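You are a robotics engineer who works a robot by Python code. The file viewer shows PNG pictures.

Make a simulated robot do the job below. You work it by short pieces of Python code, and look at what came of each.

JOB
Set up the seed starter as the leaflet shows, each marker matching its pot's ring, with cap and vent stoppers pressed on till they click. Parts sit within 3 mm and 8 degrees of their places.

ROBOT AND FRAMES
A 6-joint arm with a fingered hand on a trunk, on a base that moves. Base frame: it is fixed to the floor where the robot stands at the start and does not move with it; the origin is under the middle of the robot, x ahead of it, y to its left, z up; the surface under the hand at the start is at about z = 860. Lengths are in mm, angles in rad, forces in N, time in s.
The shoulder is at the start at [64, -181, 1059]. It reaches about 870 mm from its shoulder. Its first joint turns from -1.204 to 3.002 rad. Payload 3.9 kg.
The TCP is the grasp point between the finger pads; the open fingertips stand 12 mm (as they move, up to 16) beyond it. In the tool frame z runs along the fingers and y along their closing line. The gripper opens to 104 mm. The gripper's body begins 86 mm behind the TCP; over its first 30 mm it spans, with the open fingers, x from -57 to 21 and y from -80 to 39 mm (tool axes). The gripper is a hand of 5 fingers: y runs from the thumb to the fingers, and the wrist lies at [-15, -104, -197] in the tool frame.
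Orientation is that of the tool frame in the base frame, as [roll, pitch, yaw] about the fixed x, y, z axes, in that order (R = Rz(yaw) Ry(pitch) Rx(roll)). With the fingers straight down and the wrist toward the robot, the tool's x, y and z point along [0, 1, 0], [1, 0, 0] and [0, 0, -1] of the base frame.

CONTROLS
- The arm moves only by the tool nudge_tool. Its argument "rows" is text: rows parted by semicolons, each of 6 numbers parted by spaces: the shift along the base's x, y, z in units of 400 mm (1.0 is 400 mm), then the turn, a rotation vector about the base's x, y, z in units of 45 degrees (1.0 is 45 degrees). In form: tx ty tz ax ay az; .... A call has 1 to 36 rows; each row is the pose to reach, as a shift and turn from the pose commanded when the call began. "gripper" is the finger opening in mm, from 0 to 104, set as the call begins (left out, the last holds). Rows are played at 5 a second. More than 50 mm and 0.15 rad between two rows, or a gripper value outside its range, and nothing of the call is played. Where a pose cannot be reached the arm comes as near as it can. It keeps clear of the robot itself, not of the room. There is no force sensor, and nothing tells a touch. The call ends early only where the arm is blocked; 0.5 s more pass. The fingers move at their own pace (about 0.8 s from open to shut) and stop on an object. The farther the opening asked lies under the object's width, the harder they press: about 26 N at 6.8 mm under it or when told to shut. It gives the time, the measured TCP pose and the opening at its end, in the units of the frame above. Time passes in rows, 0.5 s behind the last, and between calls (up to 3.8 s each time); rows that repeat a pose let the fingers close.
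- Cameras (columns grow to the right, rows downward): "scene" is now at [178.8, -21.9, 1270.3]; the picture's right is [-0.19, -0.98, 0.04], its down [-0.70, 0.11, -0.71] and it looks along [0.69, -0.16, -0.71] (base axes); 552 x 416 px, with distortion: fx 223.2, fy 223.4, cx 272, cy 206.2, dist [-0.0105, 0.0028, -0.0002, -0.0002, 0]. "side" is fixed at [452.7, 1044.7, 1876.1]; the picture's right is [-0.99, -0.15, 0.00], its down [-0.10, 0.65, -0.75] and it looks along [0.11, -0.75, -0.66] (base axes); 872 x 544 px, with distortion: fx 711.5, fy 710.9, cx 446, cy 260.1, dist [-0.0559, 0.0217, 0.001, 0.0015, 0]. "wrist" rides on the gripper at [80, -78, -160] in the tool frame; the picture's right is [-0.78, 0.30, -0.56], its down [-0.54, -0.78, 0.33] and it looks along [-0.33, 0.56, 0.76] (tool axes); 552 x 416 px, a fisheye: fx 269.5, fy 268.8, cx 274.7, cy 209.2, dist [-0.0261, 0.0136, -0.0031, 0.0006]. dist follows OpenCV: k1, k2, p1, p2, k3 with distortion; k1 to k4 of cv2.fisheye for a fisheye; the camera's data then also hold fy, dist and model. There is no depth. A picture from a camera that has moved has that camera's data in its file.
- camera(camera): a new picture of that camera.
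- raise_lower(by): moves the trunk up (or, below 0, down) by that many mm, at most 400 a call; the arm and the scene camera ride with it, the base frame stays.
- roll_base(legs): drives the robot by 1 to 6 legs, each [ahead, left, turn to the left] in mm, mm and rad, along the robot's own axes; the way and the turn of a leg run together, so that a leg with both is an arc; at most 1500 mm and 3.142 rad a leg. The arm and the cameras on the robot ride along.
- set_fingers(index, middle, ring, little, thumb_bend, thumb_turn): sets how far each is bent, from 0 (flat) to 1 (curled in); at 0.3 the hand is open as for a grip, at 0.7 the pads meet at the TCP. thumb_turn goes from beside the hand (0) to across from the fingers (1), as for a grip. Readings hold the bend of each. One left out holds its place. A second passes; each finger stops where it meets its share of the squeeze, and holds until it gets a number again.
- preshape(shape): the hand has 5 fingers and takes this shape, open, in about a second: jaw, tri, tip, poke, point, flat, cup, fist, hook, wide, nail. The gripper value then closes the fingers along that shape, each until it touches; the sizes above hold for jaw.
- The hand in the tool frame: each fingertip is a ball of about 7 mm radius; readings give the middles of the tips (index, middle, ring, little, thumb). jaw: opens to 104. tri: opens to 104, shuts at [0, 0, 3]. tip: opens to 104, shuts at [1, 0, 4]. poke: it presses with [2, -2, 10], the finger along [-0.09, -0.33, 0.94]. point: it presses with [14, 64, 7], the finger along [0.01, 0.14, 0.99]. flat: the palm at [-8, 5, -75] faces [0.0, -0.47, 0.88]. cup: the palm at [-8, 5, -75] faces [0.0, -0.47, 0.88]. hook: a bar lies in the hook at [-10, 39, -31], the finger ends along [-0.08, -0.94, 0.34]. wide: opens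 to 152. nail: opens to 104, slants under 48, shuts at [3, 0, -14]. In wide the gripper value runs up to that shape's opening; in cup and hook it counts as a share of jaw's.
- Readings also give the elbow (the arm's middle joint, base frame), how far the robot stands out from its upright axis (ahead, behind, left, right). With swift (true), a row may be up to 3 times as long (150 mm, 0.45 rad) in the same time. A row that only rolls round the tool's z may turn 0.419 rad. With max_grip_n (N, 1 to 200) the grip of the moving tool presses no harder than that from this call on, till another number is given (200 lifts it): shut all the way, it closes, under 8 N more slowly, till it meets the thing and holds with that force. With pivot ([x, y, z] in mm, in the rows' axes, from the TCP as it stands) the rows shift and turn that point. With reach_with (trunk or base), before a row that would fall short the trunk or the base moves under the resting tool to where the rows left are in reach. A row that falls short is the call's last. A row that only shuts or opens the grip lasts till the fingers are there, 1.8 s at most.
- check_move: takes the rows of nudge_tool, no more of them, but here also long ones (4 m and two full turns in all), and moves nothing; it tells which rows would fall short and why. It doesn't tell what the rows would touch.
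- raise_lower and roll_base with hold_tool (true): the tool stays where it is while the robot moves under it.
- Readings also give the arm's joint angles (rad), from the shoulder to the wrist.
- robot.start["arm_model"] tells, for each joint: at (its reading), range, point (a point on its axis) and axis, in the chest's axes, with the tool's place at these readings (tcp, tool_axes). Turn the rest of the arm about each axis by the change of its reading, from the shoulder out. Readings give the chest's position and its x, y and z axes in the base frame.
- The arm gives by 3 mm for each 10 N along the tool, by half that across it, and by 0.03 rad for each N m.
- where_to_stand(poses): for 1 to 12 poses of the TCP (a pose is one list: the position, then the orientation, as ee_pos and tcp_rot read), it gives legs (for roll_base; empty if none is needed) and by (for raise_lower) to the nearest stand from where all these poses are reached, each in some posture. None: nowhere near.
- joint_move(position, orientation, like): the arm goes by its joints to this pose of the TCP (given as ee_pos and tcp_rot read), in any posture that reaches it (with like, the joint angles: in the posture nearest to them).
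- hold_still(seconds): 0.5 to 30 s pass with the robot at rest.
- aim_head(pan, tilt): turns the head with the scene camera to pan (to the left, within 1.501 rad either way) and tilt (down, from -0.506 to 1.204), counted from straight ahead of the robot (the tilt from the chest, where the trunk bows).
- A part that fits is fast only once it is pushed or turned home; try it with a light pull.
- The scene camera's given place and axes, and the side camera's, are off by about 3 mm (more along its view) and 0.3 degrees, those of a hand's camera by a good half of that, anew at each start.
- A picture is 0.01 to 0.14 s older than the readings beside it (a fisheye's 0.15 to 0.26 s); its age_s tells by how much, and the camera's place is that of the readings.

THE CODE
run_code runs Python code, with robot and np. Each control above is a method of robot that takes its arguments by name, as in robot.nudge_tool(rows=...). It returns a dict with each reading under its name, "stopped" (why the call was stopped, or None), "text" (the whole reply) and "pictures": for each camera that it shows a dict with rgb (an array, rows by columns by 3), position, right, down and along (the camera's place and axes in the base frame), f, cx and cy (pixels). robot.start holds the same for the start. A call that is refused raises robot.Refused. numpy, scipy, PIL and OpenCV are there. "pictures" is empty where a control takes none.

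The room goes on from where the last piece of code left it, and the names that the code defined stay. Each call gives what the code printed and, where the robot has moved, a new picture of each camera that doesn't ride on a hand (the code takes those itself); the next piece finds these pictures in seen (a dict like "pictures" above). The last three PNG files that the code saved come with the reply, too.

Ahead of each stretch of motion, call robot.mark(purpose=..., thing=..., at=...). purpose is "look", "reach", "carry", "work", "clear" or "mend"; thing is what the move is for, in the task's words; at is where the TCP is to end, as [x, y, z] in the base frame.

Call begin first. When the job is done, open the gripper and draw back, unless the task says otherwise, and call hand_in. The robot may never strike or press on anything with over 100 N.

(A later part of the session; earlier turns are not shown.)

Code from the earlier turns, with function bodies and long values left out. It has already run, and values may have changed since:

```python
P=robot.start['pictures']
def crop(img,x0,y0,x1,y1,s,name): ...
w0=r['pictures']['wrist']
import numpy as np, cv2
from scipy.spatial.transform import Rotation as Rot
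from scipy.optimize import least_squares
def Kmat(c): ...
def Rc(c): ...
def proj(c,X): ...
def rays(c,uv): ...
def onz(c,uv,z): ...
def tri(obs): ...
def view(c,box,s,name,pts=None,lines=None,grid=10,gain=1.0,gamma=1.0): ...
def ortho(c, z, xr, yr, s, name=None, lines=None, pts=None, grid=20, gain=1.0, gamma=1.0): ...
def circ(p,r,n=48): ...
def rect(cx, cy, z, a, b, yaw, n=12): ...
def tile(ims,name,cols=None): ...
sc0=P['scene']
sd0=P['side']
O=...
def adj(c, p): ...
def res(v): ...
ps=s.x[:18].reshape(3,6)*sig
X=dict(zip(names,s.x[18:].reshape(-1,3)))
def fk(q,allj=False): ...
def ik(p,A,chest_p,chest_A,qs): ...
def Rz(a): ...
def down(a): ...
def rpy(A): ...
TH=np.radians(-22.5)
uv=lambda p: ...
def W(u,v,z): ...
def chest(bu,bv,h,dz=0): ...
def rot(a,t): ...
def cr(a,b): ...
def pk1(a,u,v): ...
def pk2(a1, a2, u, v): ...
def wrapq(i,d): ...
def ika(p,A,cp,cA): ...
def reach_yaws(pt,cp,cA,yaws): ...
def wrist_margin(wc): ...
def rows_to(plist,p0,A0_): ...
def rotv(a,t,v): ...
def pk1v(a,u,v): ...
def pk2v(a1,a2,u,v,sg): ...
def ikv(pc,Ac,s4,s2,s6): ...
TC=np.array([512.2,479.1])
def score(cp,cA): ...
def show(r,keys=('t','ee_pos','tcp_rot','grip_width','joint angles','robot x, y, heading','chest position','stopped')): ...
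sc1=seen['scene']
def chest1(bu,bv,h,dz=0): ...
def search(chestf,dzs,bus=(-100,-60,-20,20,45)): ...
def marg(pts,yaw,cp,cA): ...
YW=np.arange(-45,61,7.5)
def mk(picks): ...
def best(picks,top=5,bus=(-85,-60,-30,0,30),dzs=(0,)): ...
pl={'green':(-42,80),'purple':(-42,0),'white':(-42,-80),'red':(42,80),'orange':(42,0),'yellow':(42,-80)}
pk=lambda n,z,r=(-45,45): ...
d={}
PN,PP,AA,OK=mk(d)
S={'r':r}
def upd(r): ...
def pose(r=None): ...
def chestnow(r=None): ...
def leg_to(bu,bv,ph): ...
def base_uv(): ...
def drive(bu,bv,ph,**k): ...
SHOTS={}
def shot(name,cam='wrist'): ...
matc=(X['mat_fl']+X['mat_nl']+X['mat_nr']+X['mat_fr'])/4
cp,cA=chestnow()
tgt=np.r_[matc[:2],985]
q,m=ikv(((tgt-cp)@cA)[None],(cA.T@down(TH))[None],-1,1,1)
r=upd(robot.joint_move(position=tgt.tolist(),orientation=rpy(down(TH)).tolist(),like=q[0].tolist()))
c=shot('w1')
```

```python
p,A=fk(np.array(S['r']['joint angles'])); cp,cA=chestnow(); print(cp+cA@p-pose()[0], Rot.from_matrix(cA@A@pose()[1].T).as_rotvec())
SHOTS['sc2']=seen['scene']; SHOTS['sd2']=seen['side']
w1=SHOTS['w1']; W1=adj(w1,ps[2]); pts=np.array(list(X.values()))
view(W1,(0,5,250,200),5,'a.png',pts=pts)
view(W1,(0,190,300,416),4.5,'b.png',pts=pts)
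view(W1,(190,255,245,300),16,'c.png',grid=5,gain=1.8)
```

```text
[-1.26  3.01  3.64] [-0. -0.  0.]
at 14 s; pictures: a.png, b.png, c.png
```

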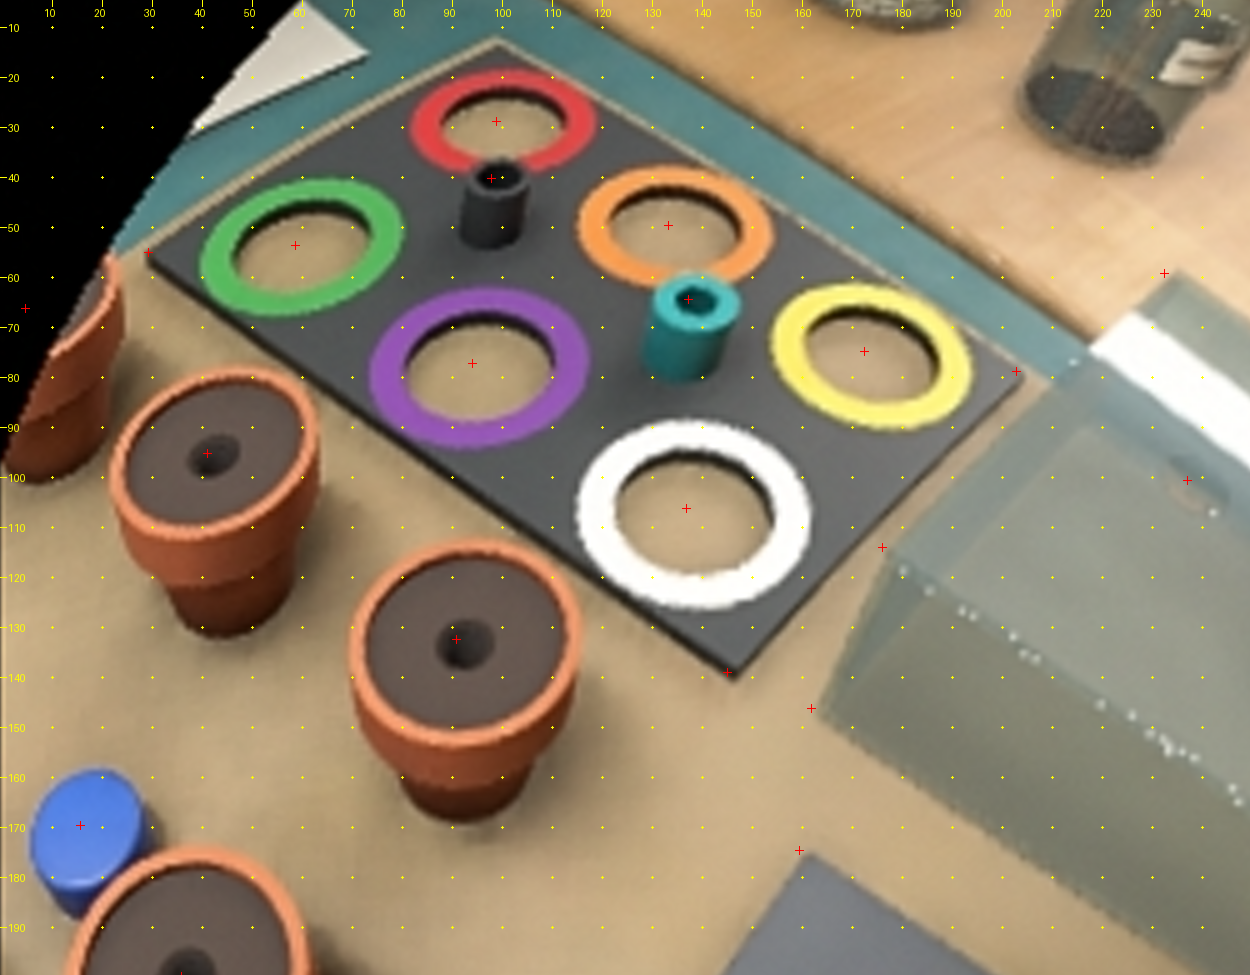

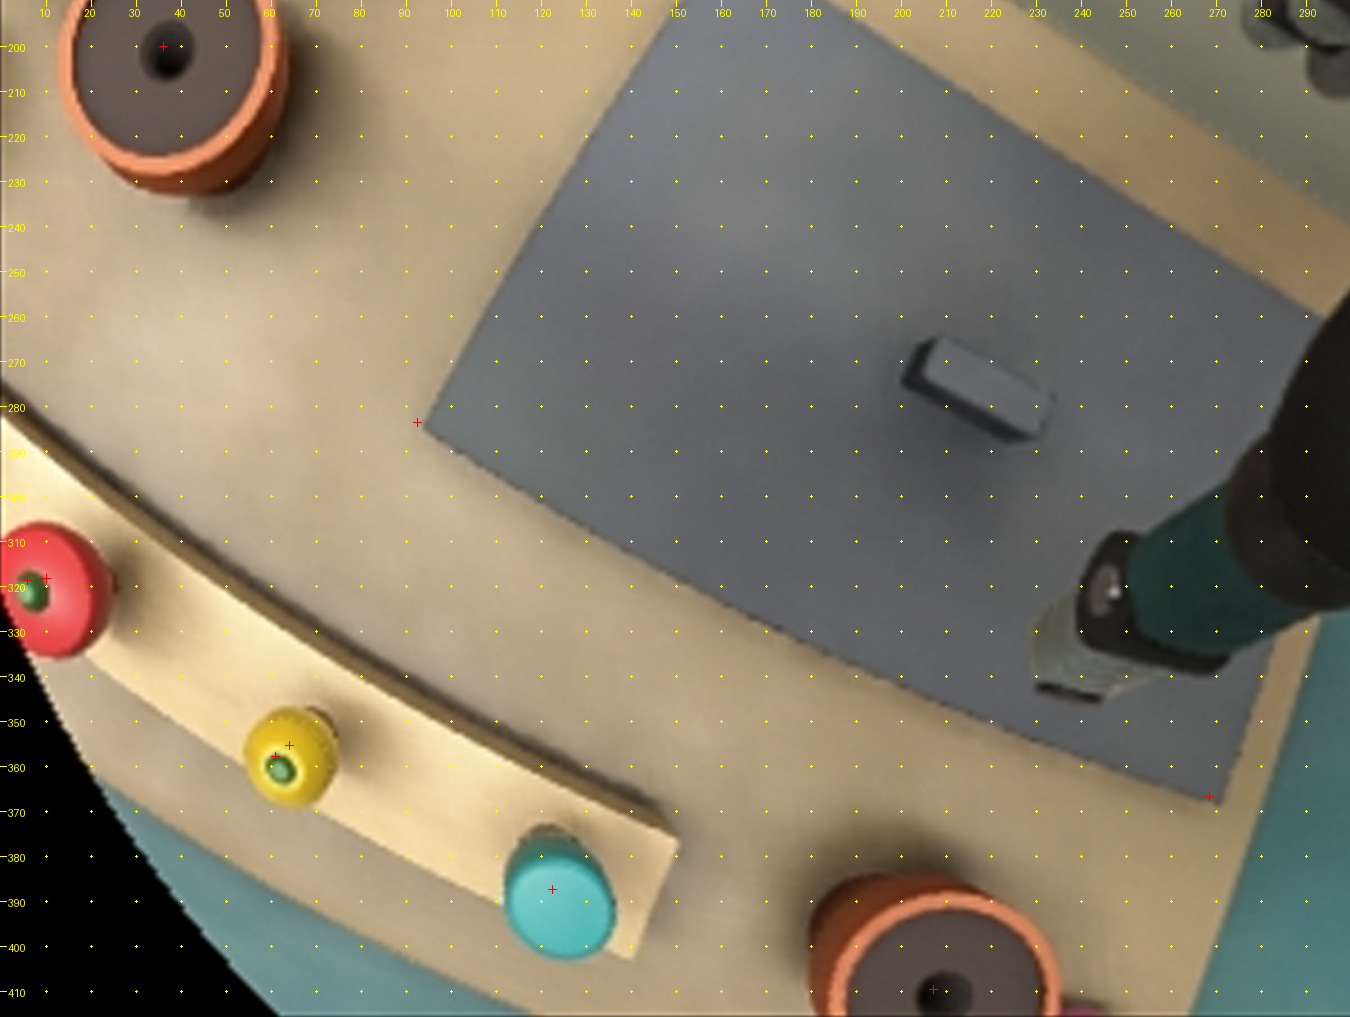

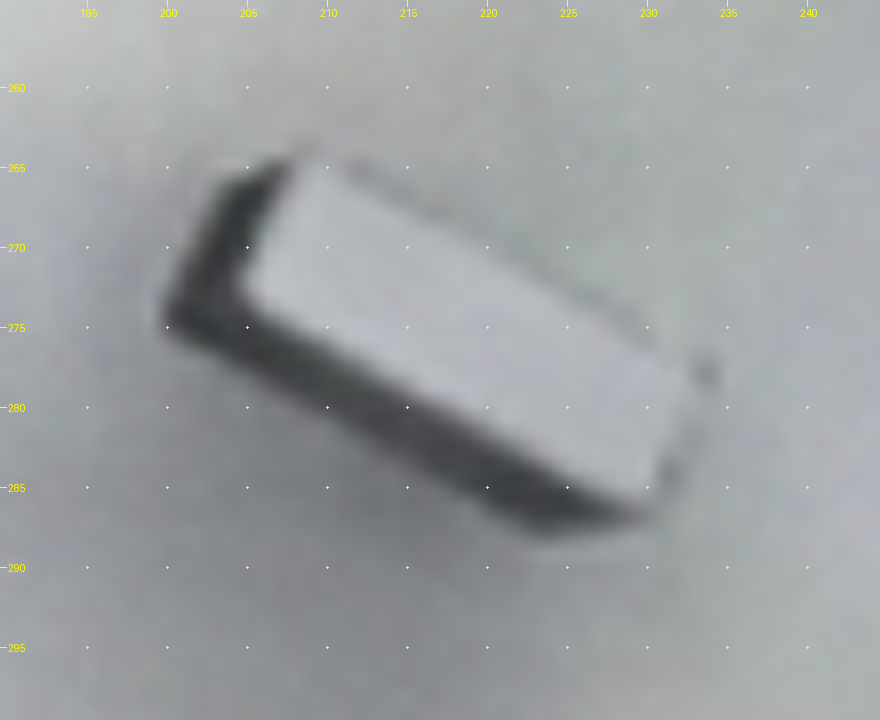

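```python
OBS={n:{s:u for s,u in zip(('sc0','sd0','w0'),O[n]) if u is not None} for n in O}
def addobs(sh,d):
    for n,u in d.items(): OBS.setdefault(n,{})[sh]=u
addobs('w1',{'potB':(42.3,95.6),'potC':(92.7,133.3),'potD':(37,200.9),'potF':(209.6,411.3),'blue':(17,170.3),'float':(124.3,391.2),'red_t':(7,321.2),'yellow_t':(62,360.8),'yellow':(64.5,357.8),
'r_red':(100.3,29),'r_green':(60.1,53.9),'r_orange':(134.7,49.8),'r_purple':(95.5,78.1),'r_yellow':(174,75.9),'r_white':(138.3,107.3),'tube':(138.8,64.8),'neck':(99.6,40.2),
'mat_fl':(161.2,175),'mat_nl':(93.7,285),'mat_nr':(271,368.3),'pl_fr':(204.5,79.3),'dome_flt':(235,58.5),'dome_nlb':(163,147.5),'ventL':(239,101.3),
'tab_nl':(204.2,273.2),'tab_fl':(208.5,264),'tab_nr':(230.5,286.8),'tab_fr':(234.3,277.3)})
addobs('sd0',{'tab_nl':(532,176.3),'tab_fl':(528.7,175.3),'tab_nr':(538.5,170.8)})
addobs('sc0',{'tab_nl':(407,221.3),'tab_fl':(406.3,218.6),'tab_nr':(421.3,223.3)})
def camtype(c): return 'wrist' if c['model']=='fisheye' else ('side' if c['f']>500 else 'scene')
MSIG={'scene':np.array([2,2,4,.004,.004,.004]),'side':np.array([2,2,4,.004,.004,.004]),'wrist':np.array([1.2,1.2,2.2,.0025,.0025,.0025])}
SSIG={'scene':np.array([.7,.7,.7,.002,.002,.002]),'side':np.full(6,1e-6),'wrist':np.array([.5,.5,.5,.002,.002,.002])}
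MOUNT={}; CAM={}
def ba(verbose=True):
    from scipy.sparse import lil_matrix
    nm=[n for n in OBS if len(OBS[n])>=2]; sh=sorted({s for n in nm for s in OBS[n]}); ty=['scene','side','wrist']
    X0=np.array([tri([(SHOTS[s],np.array(u)) for s,u in OBS[n].items()])[0] for n in nm])
    ns=len(sh); k0=18+6*ns
    idx={s:[i for i,n in enumerate(nm) if s in OBS[n]] for s in sh}; uvs={s:np.array([OBS[nm[i]][s] for i in idx[s]]) for s in sh}
    def cam(v,j):
        c=SHOTS[sh[j]]; t=camtype(c); i=ty.index(t); return adj(c,v[6*i:6*i+6]*MSIG[t]+v[18+6*j:24+6*j]*SSIG[t])
    def res(v):
        Xs=v[k0:].reshape(-1,3); return np.concatenate([v[:k0]]+[((proj(cam(v,j),Xs[idx[s]])-uvs[s])/0.25).ravel() for j,s in enumerate(sh)])
    s_=least_squares(res,np.r_[np.zeros(k0),X0.ravel()],loss='soft_l1',f_scale=2,max_nfev=30); v=s_.x
    for i,t in enumerate(ty): MOUNT[t]=v[6*i:6*i+6]*MSIG[t]
    for j,s in enumerate(sh): CAM[s]=cam(v,j)
    X.update(dict(zip(nm,v[k0:].reshape(-1,3))))
    if verbose:
        print('mount sig',v[:18].reshape(3,6)); print({s:np.round(v[18+6*j:24+6*j],1).tolist() for j,s in enumerate(sh)}); print('rms px',np.sqrt(np.mean(s_.fun[k0:]**2))*.25)
        for j,s in enumerate(sh):
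            e=np.linalg.norm(proj(CAM[s],np.array([X[nm[i]] for i in idx[s]]))-uvs[s],axis=1)
            print(s,[(nm[i],round(float(x),1)) for i,x in zip(idx[s],e) if x>0.8])
def cal(c):
    if isinstance(c,str):
        if c in CAM: return CAM[c]
        c=SHOTS[c]
    return adj(c,MOUNT[camtype(c)])
ba()
for n in X: print(n,X[n],uv(X[n]))
```

```text
mount sig [[-0.62 -0.68 -0.73 -0.2   0.1   0.54]
 [ 0.18  0.23  1.08 -0.42  0.5   0.24]
 [-0.27  0.48 -0.45  0.25  0.36 -0.27]]
{'sc0': [-0.2, -0.2, -0.1, -0.1, 0.0, 0.3], 'sd0': [-0.0, -0.0, 0.0, -0.0, 0.0, 0.0], 'w0': [0.6, 0.4, -0.5, -0.5, 0.8, 0.1], 'w1': [-0.8, -0.2, 0.4, 0.7, -0.5, -0.3]}
rms px 0.18392035664435655
sc0 [('float', 1.0)]
sd0 [('dome_flt', 1.3), ('tab_nl', 0.9)]
w0 []
w1 []
potA [ 622.51 -119.3   916.  ] [620.78 128.01]
potB [ 591.23 -194.53  915.9 ] [620.67  46.53]
potC [ 560.17 -269.96  915.76] [620.84 -35.05]
potD [ 481.89 -237.87  915.62] [536.24 -35.36]
potE [ 467.63 -150.29  915.59] [489.55  40.1 ]
potF [ 316.6  -403.84  915.82] [ 447.05 -251.94]
pinkA [576.82 -80.12 889.89] [563.57 146.72]
pinkB [ 280.51 -450.23  888.25] [ 431.46 -308.61]
blue [ 517.02 -191.64  885.8 ] [551.   20.8]
float [ 341.48 -329.71  927.95] [ 441.66 -173.93]
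green [460.7  -42.96 921.18] [442.07 136.61]
white [ 421.   -138.69  918.46] [442.03  32.98]
red [ 381.23 -234.06  922.31] [441.78 -70.36]
purple [ 401.26 -186.24  923.49] [441.98 -18.5 ]
yellow [ 361.25 -281.97  921.47] [ 441.66 -122.27]
green_t [460.76 -42.93 931.71] [442.12 136.67]
orange_t [440.75 -90.9  932.1 ] [441.98  84.69]
white_t [ 420.98 -138.41  933.08] [441.9   33.23]
purple_t [ 401.08 -186.41  932.53] [441.88 -18.73]
red_t [ 381.06 -234.37  931.8 ] [441.75 -70.7 ]
yellow_t [ 361.18 -281.87  933.27] [ 441.56 -122.2 ]
r_yellow [ 717.19 -336.12  877.23] [791.23 -36.08]
r_orange [ 747.73 -262.69  877.89] [791.34  43.45]
r_red [ 778.13 -189.17  877.62] [791.29 123.01]
r_green [ 700.87 -157.69  877.3 ] [707.86 122.53]
r_purple [ 670.62 -231.04  877.01] [707.99  43.18]
r_white [ 639.76 -304.3   877.43] [707.51 -36.31]
tube [ 694.12 -283.31  897.73] [749.7    3.89]
neck [ 724.68 -210.23  896.98] [749.96  83.1 ]
mat_fl [ 554.56 -354.06  875.92] [ 647.84 -114.89]
mat_nl [ 425.74 -300.43  874.69] [ 508.3  -114.64]
mat_nr [ 344.46 -495.42  874.8 ] [ 507.83 -325.89]
mat_fr [ 472.62 -549.56  875.55] [ 646.95 -326.86]
brd_nl [434.26   8.69 867.9 ] [397.88 174.21]
brd_nr [ 236.9  -467.27  871.8 ] [ 397.68 -341.04]
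pl_nr [ 596.68 -327.55  874.84] [676.61 -74.27]
pl_fr [ 731.21 -382.61  877.68] [821.97 -73.67]
pl_nl [ 688.39 -111.51  876.2 ] [678.66 160.41]
dome_nlb [ 593.37 -349.72  873.28] [682.04 -96.03]
dome_nlt [ 595.09 -350.37  934.98] [683.87 -95.97]
dome_flt [ 726.91 -403.99  936.95] [826.17 -95.07]
dome_nrt [ 503.2  -561.47  938.71] [ 679.76 -326.17]
dome_frt [ 641.12 -624.94  933.95] [ 831.47 -332.02]
ventL [ 644.62 -416.78  936.56] [ 755.04 -138.37]
ventR [ 587.08 -553.49  935.99] [ 754.2 -286.7]
t_nearR [535.13 166.56 909.54] [430.66 358.67]
t_farR [672.73 103.1  910.53] [582.07 352.69]
t_farL [774.61 323.1  908.89] [592.   594.94]
t_nearL [635.91 385.98 909.88] [439.79 599.95]
t_nearR_b [533.41 166.28 864.15] [429.17 357.75]
leaf_r [654.29 -19.22 866.71] [611.84 232.63]
orange [442.47 -90.04 919.5 ] [443.25  86.14]
tab_nl [ 450.93 -408.42  892.03] [ 572.9  -204.76]
tab_fl [ 460.82 -413.2   890.71] [ 583.87 -205.4 ]
tab_nr [ 439.21 -437.45  891.98] [ 573.18 -236.08]
at 14 s; pictures: none, as the robot has not moved
```

```python
def slerp(A,B,t): return Rot.from_rotvec(Rot.from_matrix(B@A.T).as_rotvec()*t).as_matrix()@A
def plan(way,p0,A0_,vmax=45,amax=18,blend=25,wmax=0.13,vend=None):
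    # way: list of (p,A); returns row poses on a rounded path with eased speed
    P_=[np.array(p0,float)]+[np.array(w[0],float) for w in way]; A_=[A0_]+[w[1] for w in way]
    pts=[];rots=[]
    L=[max(np.linalg.norm(P_[i+1]-P_[i]),np.linalg.norm(Rot.from_matrix(A_[i+1]@A_[i].T).as_rotvec())*vmax/wmax,1e-6) for i in range(len(way))]
    cs=np.r_[0,np.cumsum(L)]; n=max(int(cs[-1]/0.5),8); ss=np.linspace(0,cs[-1],n)
    Q=np.array([np.r_[P_[i],Rot.from_matrix(A_[i]@A0_.T).as_rotvec()] for i in range(len(P_))])
    D=np.stack([np.interp(ss,cs,Q[:,k]) for k in range(6)],1)
    if blend and len(way)>1:
        h=min(int(blend/(ss[1]-ss[0])),n//2-1)
        if h>0:
            E=np.r_[2*D[0]-D[h:0:-1],D,2*D[-1]-D[-2:-h-2:-1]]; ker=np.ones(2*h+1)/(2*h+1)
            D=np.stack([np.convolve(E[:,k],ker,'valid') for k in range(6)],1)
    T=cs[-1]; N=1
    while True:
        k=np.arange(N); ve=amax if vend is None else vend
        vv=np.minimum(vmax,np.minimum(amax*(k+0.7),ve*0.7+amax*(N-1-k)*(1 if vend is None else 0.6)))
        if vv.sum()>=T: break
        N+=1
    sv=np.cumsum(vv)*T/vv.sum()
    R_=np.stack([np.interp(sv,ss,D[:,k]) for k in range(6)],1); R_[-1]=Q[-1]
    return [(x[:3],Rot.from_rotvec(x[3:]).as_matrix()@A0_) for x in R_]
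def margins(pl_):
    cp,cA=chestnow(); q,m=ikv((np.array([p for p,A in pl_])-cp)@cA,cA.T@np.array([A for p,A in pl_]),-1,1,1); return m
def go(way,gripper=None,hold=0,check=True,quiet=False,ref=None,**k):
    p0,A0_=ref if ref is not None else pose()
    kw={a:k.pop(a) for a in ('max_grip_n',) if a in k}
    pl_=plan(way,p0,A0_,**k); pl_+=[pl_[-1]]*hold
    rows=rows_to(pl_,p0,A0_)
    if check:
        t=robot.check_move(rows=rows)['text']
        if 'fall short' in t and 'no row' not in t.lower(): print('CHECK:',t,margins(pl_)); raise RuntimeError('would fall short')
    if gripper is not None: kw['gripper']=gripper
    r=upd(robot.nudge_tool(rows=rows,**kw)); p,A=pose()
    if not quiet: print('t',r['t'],'rows',len(pl_),'tcp',p,'err',p-way[-1][0],'rot err mrad',1000*Rot.from_matrix(A@way[-1][1].T).as_rotvec(),'grip',r['grip_width'],'stopped',r['stopped'])
    return r
def grip(g,n=1,**k):
    r=upd(robot.nudge_tool(rows='; '.join(['0 0 0 0 0 0']*n),gripper=g,**k)); print('t',r['t'],'grip',r['grip_width'],'tcp',r['ee_pos'],'tips',r['fingertips'],r['stopped']); return r
print(robot.check_move(rows='0 0 -0.05 0 0 0')['text'])
matc=(X['mat_fl']+X['mat_nl']+X['mat_nr']+X['mat_fr'])/4
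robot.mark(purpose='reach',thing='mat',at=[float(matc[0]),float(matc[1]),887])
r=upd(robot.preshape(shape='tri')); print(r['text'])
```

```text
every row is in reach
fingertips at the last pose, as now bent (base frame): [[507.0, -442.0, 962.0], [502.0, -458.0, 961.0], [495.0, -474.0, 965.0], [488.0, -487.0, 984.0], [397.0, -403.0, 963.0]]
t: 14.8
ee_pos: [452.0, -425.8, 986.1]
tcp_rot: [-3.14, -0.002, 1.175]
grip_width: 101.9
shape: tri
bend: [0.31, 0.3, 0.93, 0.93, 0.3, 0.97]
fingertips: [[8.1, 57.5, 3.0], [-9.2, 58.7, 4.2], [-24.9, -7.4, -53.6], [-37.4, -8.9, -56.0], [-0.4, -59.2, 1.8]]
joint angles: [0.344, 0.929, 0.0, 1.342, 0.885, -1.124, -0.01]
elbow: [107.1, -197.7, 1144.9]
trunk travel left (down, up): [-425.0, 32.0]
robot x, y, heading: [95.3, 255.7, -0.219]
stands out: [566.0, 298.0, 289.0, 659.0]
chest position: [70.5, 260.4, 1322.5]
chest axes: [[0.9766, -0.215, -0.0041], [0.215, 0.9766, 0.0043], [0.0031, -0.005, 1.0]]
head pan, tilt: [-0.499, 0.852]
at 15 s; pictures: scene, side
```

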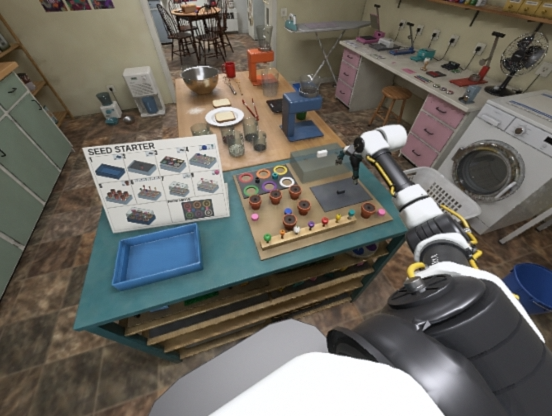

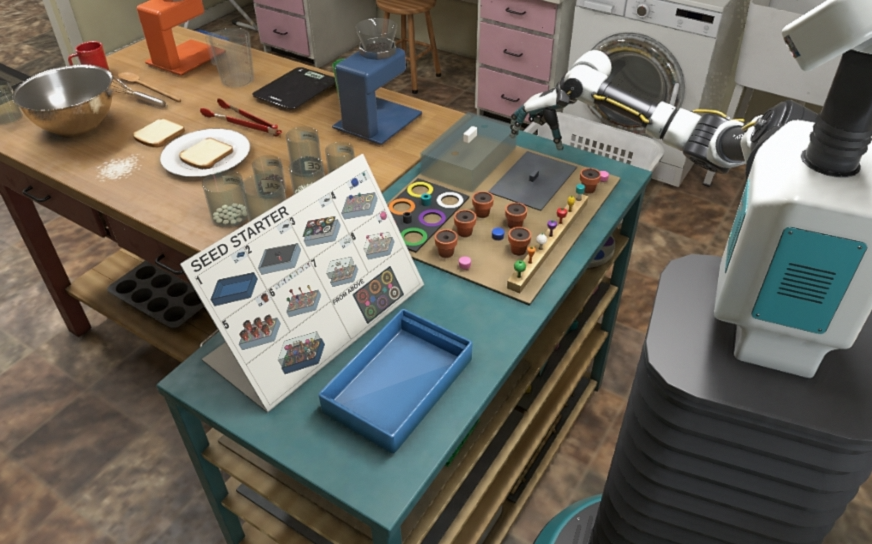

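```python
tabc=W(578.0,-220.5,0)
r=go([(tabc+[0,0,912],down(TH))],gripper=28); print(r['fingertips'],r['bend'])
c=shot('w2'); p,A=pose()
tips=np.array(r['fingertips'])@A.T+p
view(cal('w2'),(0,0,552,416),2,'a.png',grid=50,pts=np.array(list(X.values())))
view(cal('w2'),(200,200,330,330),8,'b.png',pts=np.r_[tips[[0,1,4]],[X['tab_nl'],X['tab_fl'],X['tab_nr']]],gain=1.5)
view(cal(robot.camera(camera='side')['pictures']['side']),(490,80,620,200),8,'c.png',pts=tips)
```

```text
t 16.2 rows 4 tcp [ 446.5 -424.3  911.1] err [-3.12  0.61 -0.9 ] rot err mrad [ 4.85 -1.37 -0.1 ] grip 29.4 stopped None
[[9.0, 21.0, 3.7], [-7.7, 21.2, 4.0], [-25.1, -6.9, -54.9], [-36.2, -7.8, -62.3], [0.3, -22.5, 3.1]] [0.59, 0.58, 0.95, 0.96, 0.58, 1.0]
at 16 s; pictures: scene, side, a.png, b.png, c.png
```

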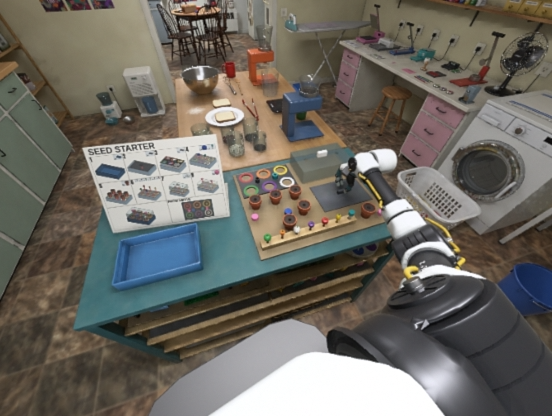

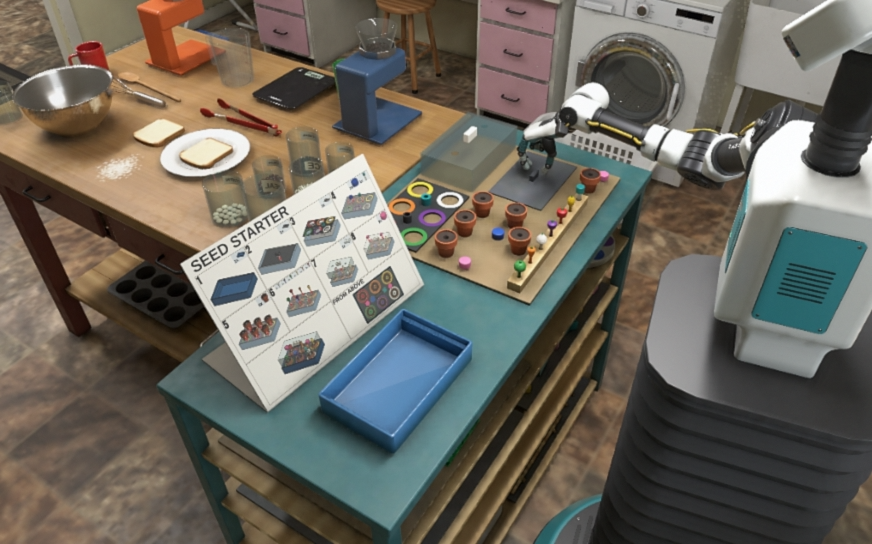

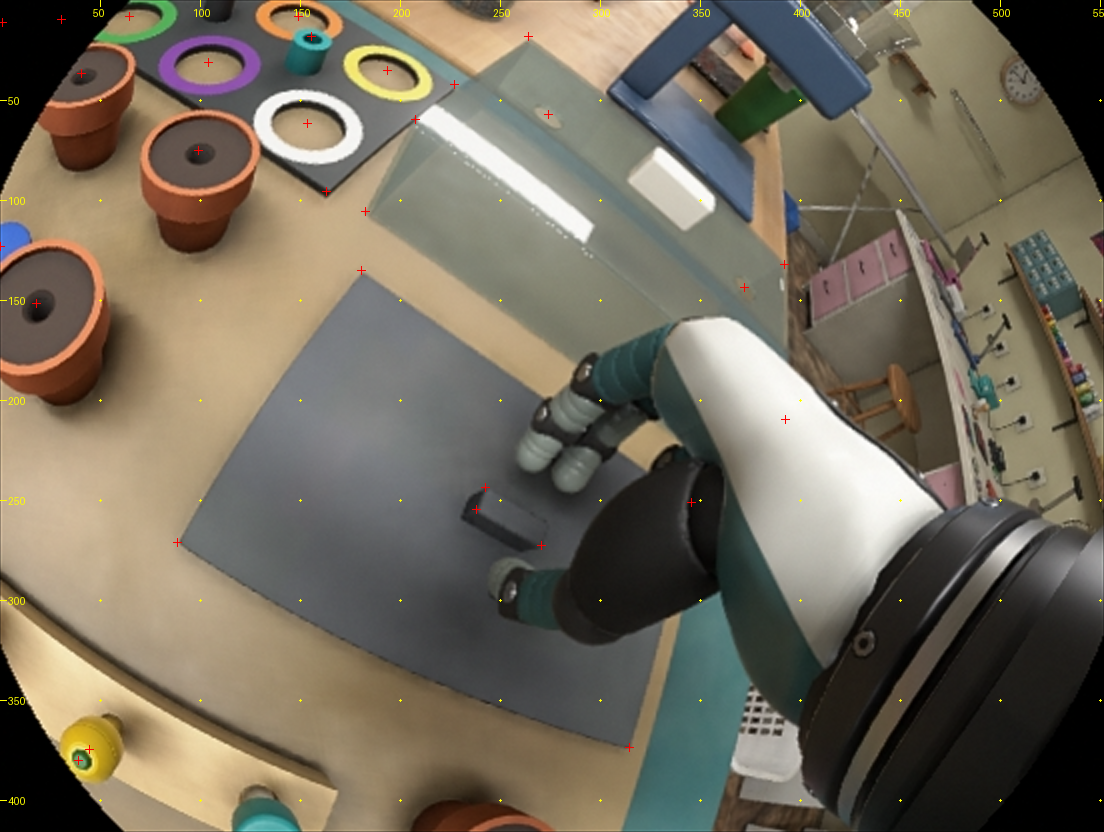

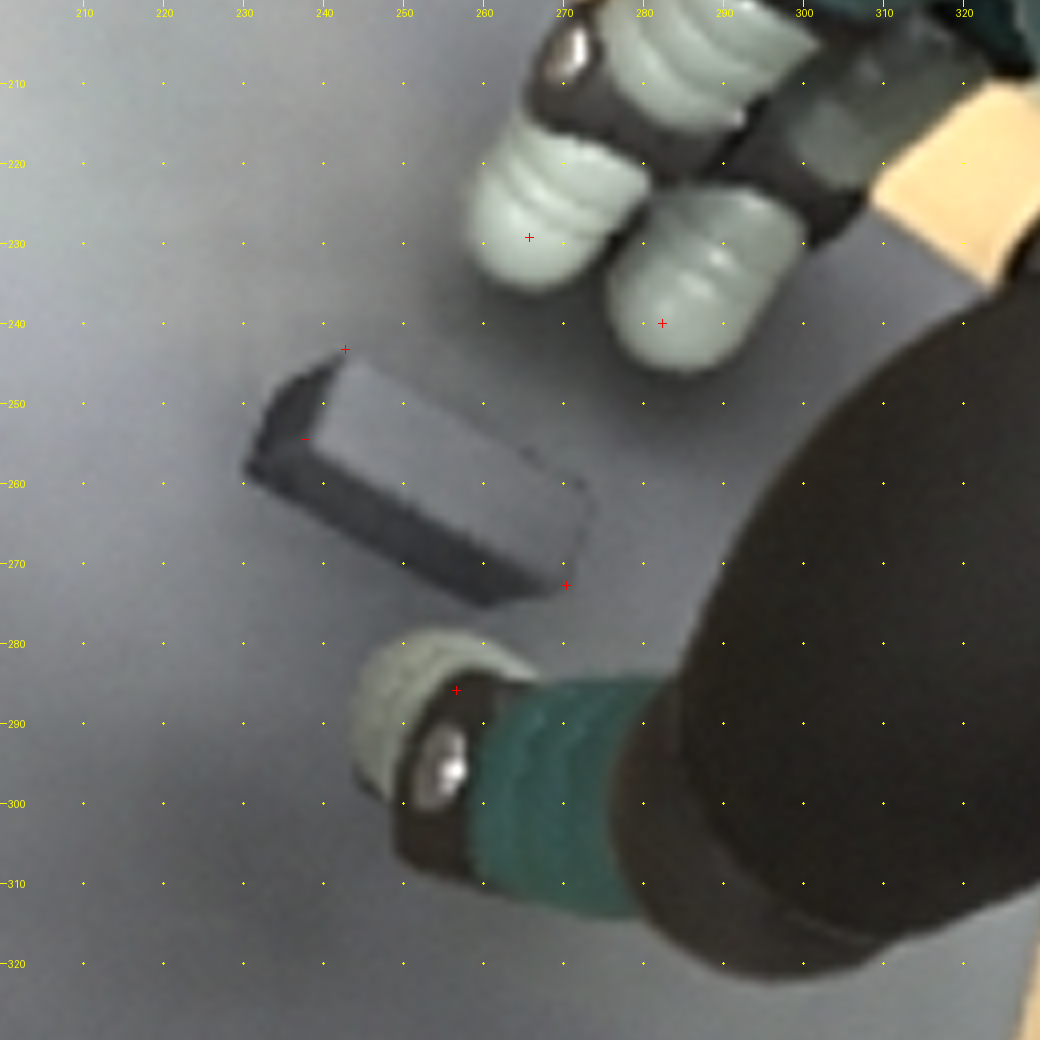

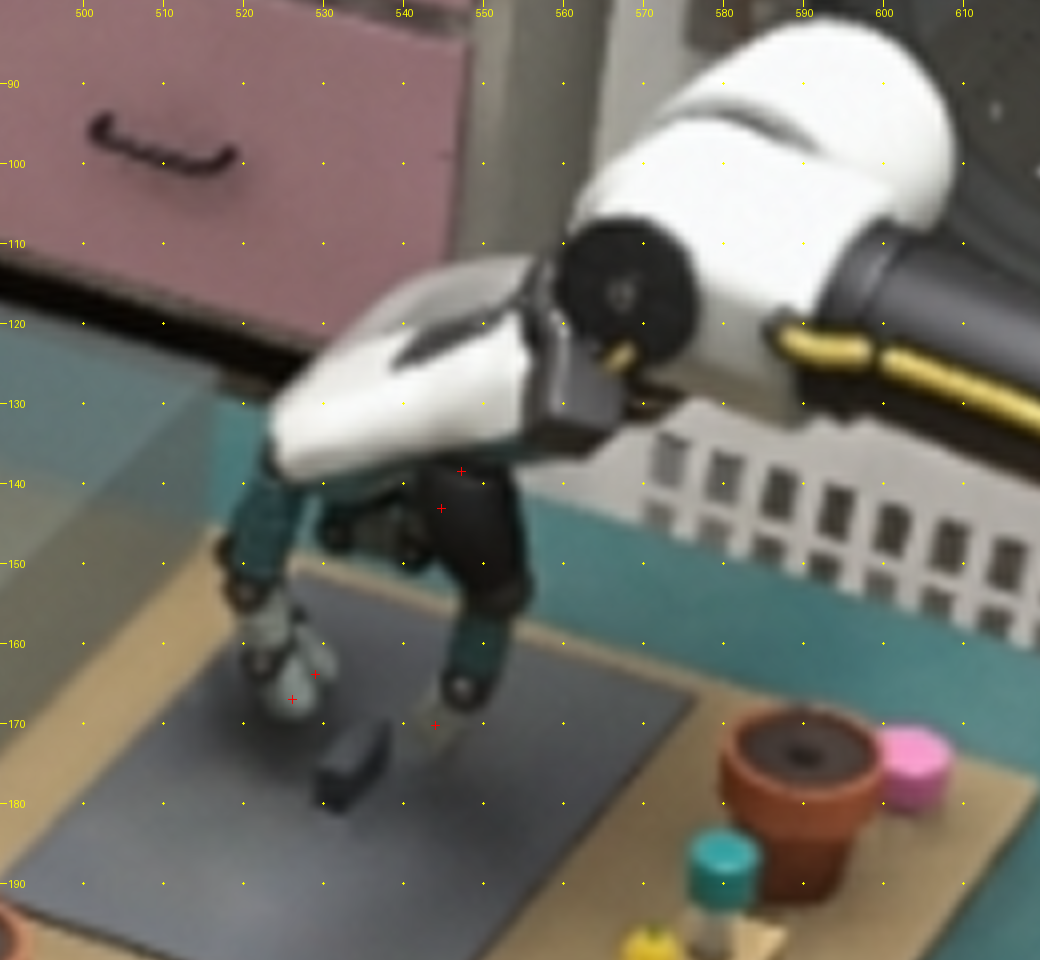

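```python
def hand_eye(c,st):
    p=np.array(st['ee_pos']); A=Rot.from_euler('xyz',st['tcp_rot']).as_matrix(); return A.T@(c['position']-p), Rc(c)@A
for c,st in [(P['wrist'],robot.start),(w0,robot.start),(SHOTS['w1'],SHOTS['w1']['state']),(SHOTS['w2'],SHOTS['w2']['state'])]:
    t,R=hand_eye(c,st); print(t,np.round(R,4).tolist())
rr=robot.camera(camera='wrist'); print(rr.keys(), rr['pictures']['wrist']['position'],SHOTS['w2']['position'])
HE_t,HE_R=hand_eye(P['wrist'],robot.start)
def tcp_of(c):
    A=Rc(c).T@HE_R; return c['position']-A@HE_t, A
print(tcp_of(SHOTS['w2'])[0], pose()[0], tabc)
view(cal('w2'),(0,0,260,210),5,'a.png',pts=np.array(list(X.values())))
view(cal('w2'),(0,240,340,416),4,'b.png',pts=np.array(list(X.values())))
view(cal('w2'),(240,0,420,180),6,'c.png',pts=np.array(list(X.values())))
```

```text
[  80.77  -77.61 -159.3 ] [[-0.7754, 0.2966, -0.5576], [-0.5351, -0.7774, 0.3306], [-0.3354, 0.5547, 0.7615]]
[  80.77  -77.61 -159.3 ] [[-0.7754, 0.2966, -0.5576], [-0.5351, -0.7774, 0.3306], [-0.3354, 0.5547, 0.7615]]
[  78.95  -78.85 -159.12] [[-0.7767, 0.2965, -0.5557], [-0.5353, -0.7757, 0.3343], [-0.3319, 0.5571, 0.7612]]
[  80.06  -77.1  -159.56] [[-0.7755, 0.2957, -0.5578], [-0.5345, -0.7777, 0.3309], [-0.3359, 0.5547, 0.7612]]
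dict_keys(['stopped', 'text', 'taken', 'pictures']) [ 405.7 -321.6 1071.1] [ 405.7 -321.6 1071.1]
[ 446.66 -425.23  911.39] [ 446.5 -424.3  911.1] [ 449.62 -424.91    0.  ]
at 16 s; pictures: a.png, b.png, c.png
```

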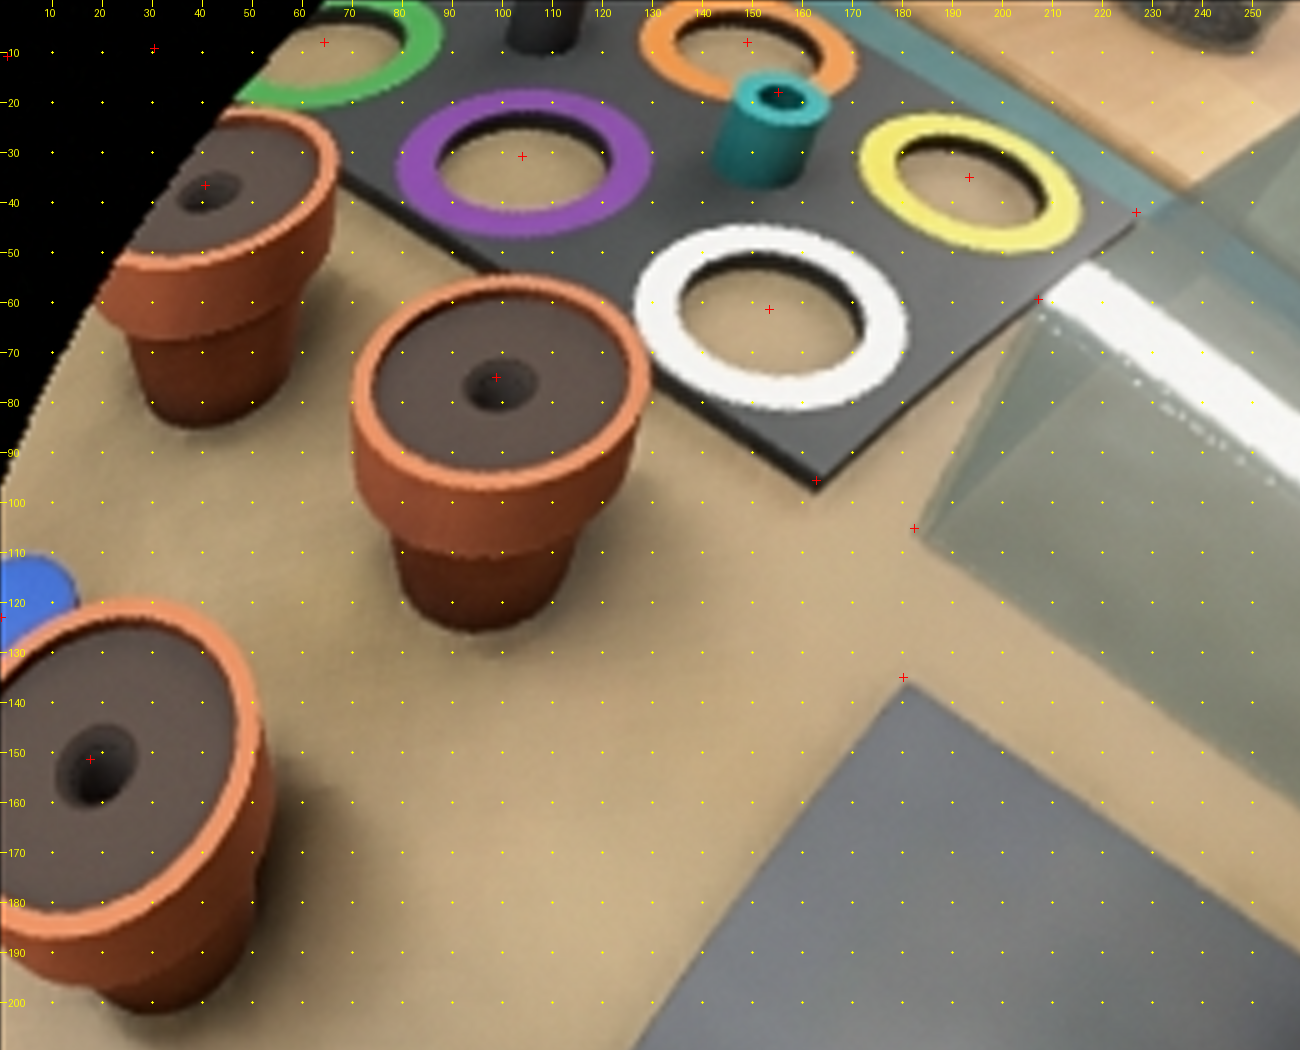

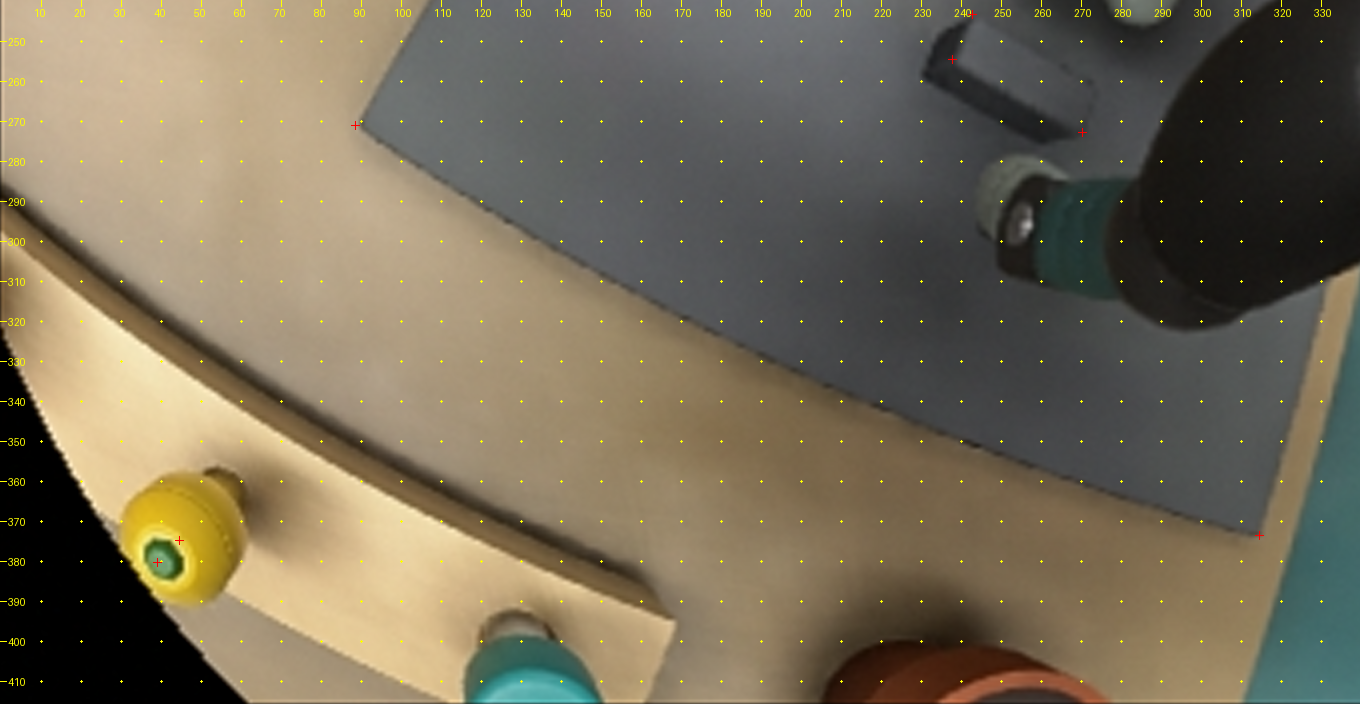

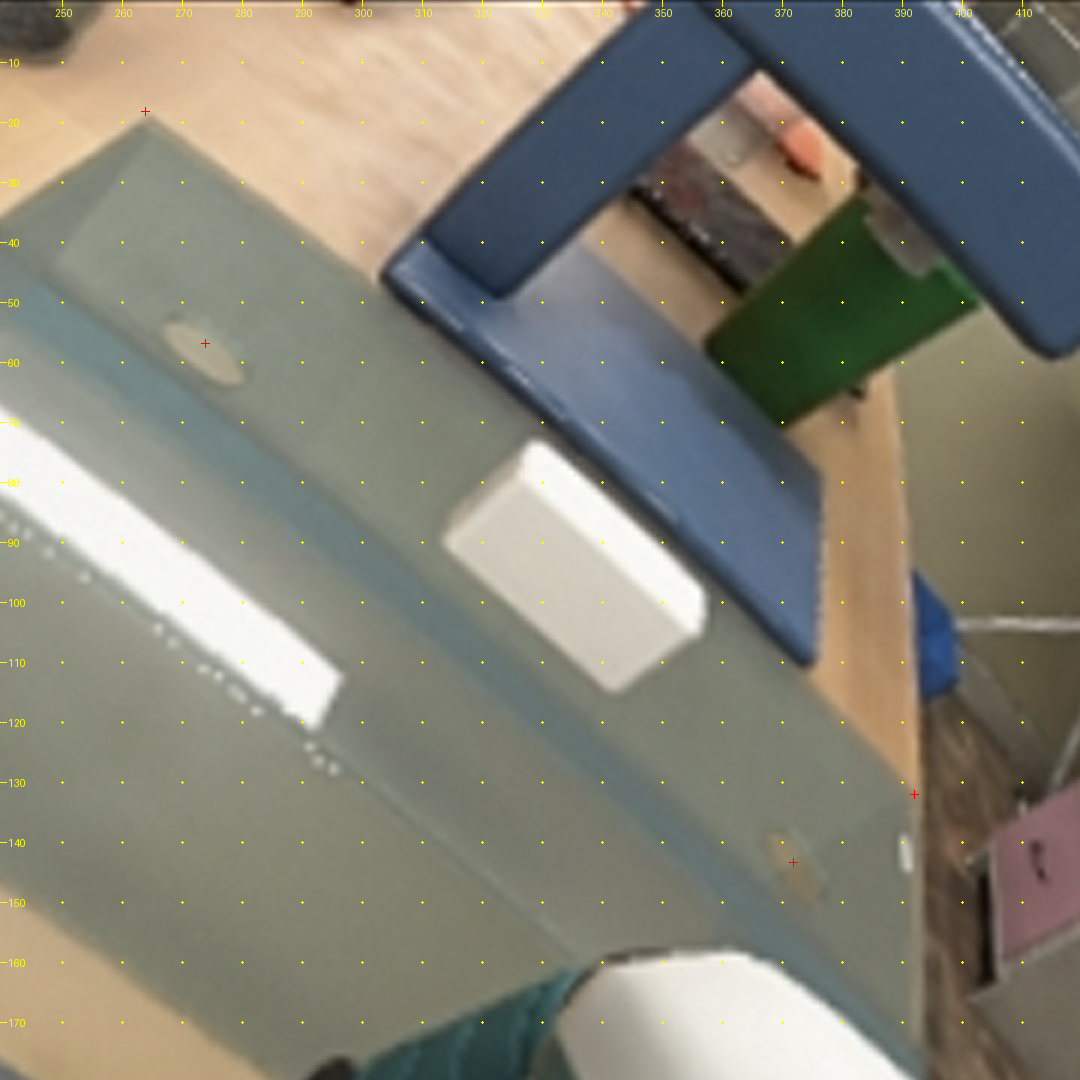

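```python
addobs('w2',{'potB':(41.3,38),'potC':(99.7,76.5),'potD':(18.8,152.7),'yellow_t':(40.2,379.5),'yellow':(45.2,374.5),'r_purple':(104.5,31.8),'r_yellow':(193.7,36),'r_white':(153.7,62.8),'tube':(155.7,18.8),
'mat_fl':(181,135.6),'mat_nl':(89.5,271.2),'mat_nr':(314.3,373.7),'pl_fr':(227,43),'dome_flt':(264.3,18.8),'dome_nlb':(183.3,107),'ventL':(273.5,58.3),'ventR':(372.3,144.5),
'tab_nl':(238.2,255),'tab_fl':(243,243.6),'tab_nr':(270.3,272.8),'tab_fr':(274.5,260.8)})
OBS['float'].pop('sc0'); OBS['dome_flt'].pop('sd0')
ba()
for n in ['tab_nl','tab_fl','tab_nr','tab_fr','mat_fl','mat_nl','mat_nr','mat_fr','potB','potC','tube','r_white','t_nearR','t_nearR_b']: print(n,X[n],uv(X[n]))
HES=[]
def he_add(c):
    HES.append(hand_eye(c,c['state']))
    global HE_t,HE_R
    HE_t=np.mean([h[0] for h in HES]+[np.array([80,-78,-160.])]*3,0); M=np.mean([h[1] for h in HES],0); u,s,vt=np.linalg.svd(M); HE_R=u@vt
w0['state']={k:v for k,v in robot.start.items() if k not in('pictures','text')}
for n in ('w0','w1','w2'): he_add(SHOTS[n])
print(HE_t)
```

```text
mount sig [[-0.78 -0.47 -0.73 -0.17  0.19  0.53]
 [-0.    0.33  0.79 -0.48  0.54  0.11]
 [-0.09  0.57 -0.48  0.4   0.04 -0.33]]
{'sc0': [-0.3, -0.2, -0.1, -0.1, 0.1, 0.3], 'sd0': [0.0, -0.0, -0.0, -0.0, 0.0, -0.0], 'w0': [0.6, 0.5, -0.4, -0.8, 1.0, 0.0], 'w1': [-1.0, -0.2, 1.2, 0.4, -0.3, -0.4], 'w2': [0.3, -0.1, -0.8, 0.6, -0.7, 0.1]}
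rms px 0.16216292714927732
sc0 []
sd0 [('tab_nl', 0.9)]
w0 []
w1 []
w2 []
tab_nl [ 450.96 -408.87  891.36] [ 573.1  -205.17]
tab_fl [ 460.93 -413.55  890.12] [ 584.1  -205.68]
tab_nr [ 439.37 -437.8   891.28] [ 573.46 -236.34]
tab_fr [ 449.75 -441.94  891.55] [ 584.64 -236.19]
mat_fl [ 554.78 -354.28  875.56] [ 648.12 -115.01]
mat_nl [ 425.79 -300.65  873.97] [ 508.43 -114.82]
mat_nr [ 344.25 -495.79  874.14] [ 507.77 -326.31]
mat_fr [ 472.7  -550.14  874.82] [ 647.24 -327.37]
potB [ 591.35 -194.51  915.23] [620.77  46.6 ]
potC [ 560.35 -270.13  914.98] [621.07 -35.13]
tube [ 694.31 -283.33  897.3 ] [749.89   3.94]
r_white [ 639.99 -304.43  876.5 ] [707.77 -36.34]
t_nearR [535.14 166.85 908.94] [430.55 358.94]
t_nearR_b [533.37 166.6  863.55] [429.02 358.03]
[  79.96  -77.93 -159.66]
at 16 s; pictures: none, as the robot has not moved
```

```python
tabc=W(578.5,-220.8,0)
r=go([(tabc+[0,0,888],down(TH))],amax=10)
r=grip(0)
c=shot('w3'); he_add(c); print(tcp_of(c)[0])
view(cal('w3'),(0,0,552,416),2,'a.png',grid=50,pts=np.array(list(X.values())))
view(cal('w3'),(210,200,330,310),8,'b.png',pts=[X[n] for n in ['tab_nl','tab_fl','tab_nr','tab_fr']],gain=1.5)
```

```text
t 17.2 rows 3 tcp [ 450.9 -426.8  887.3] err [ 0.93 -1.43 -0.7 ] rot err mrad [-6.54 -0.1   0.91] grip 28.6 stopped None
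t 18.5 grip 8.3 tcp [450.7, -427.1, 887.8] tips [[9.5, 9.1, 3.2], [-6.2, 9.3, 2.9], [-25.8, -7.2, -57.9], [-35.4, -8.1, -63.6], [-0.4, -12.3, 1.5]] None
[ 451.95 -426.66  888.34]
at 19 s; pictures: scene, side, a.png, b.png
```

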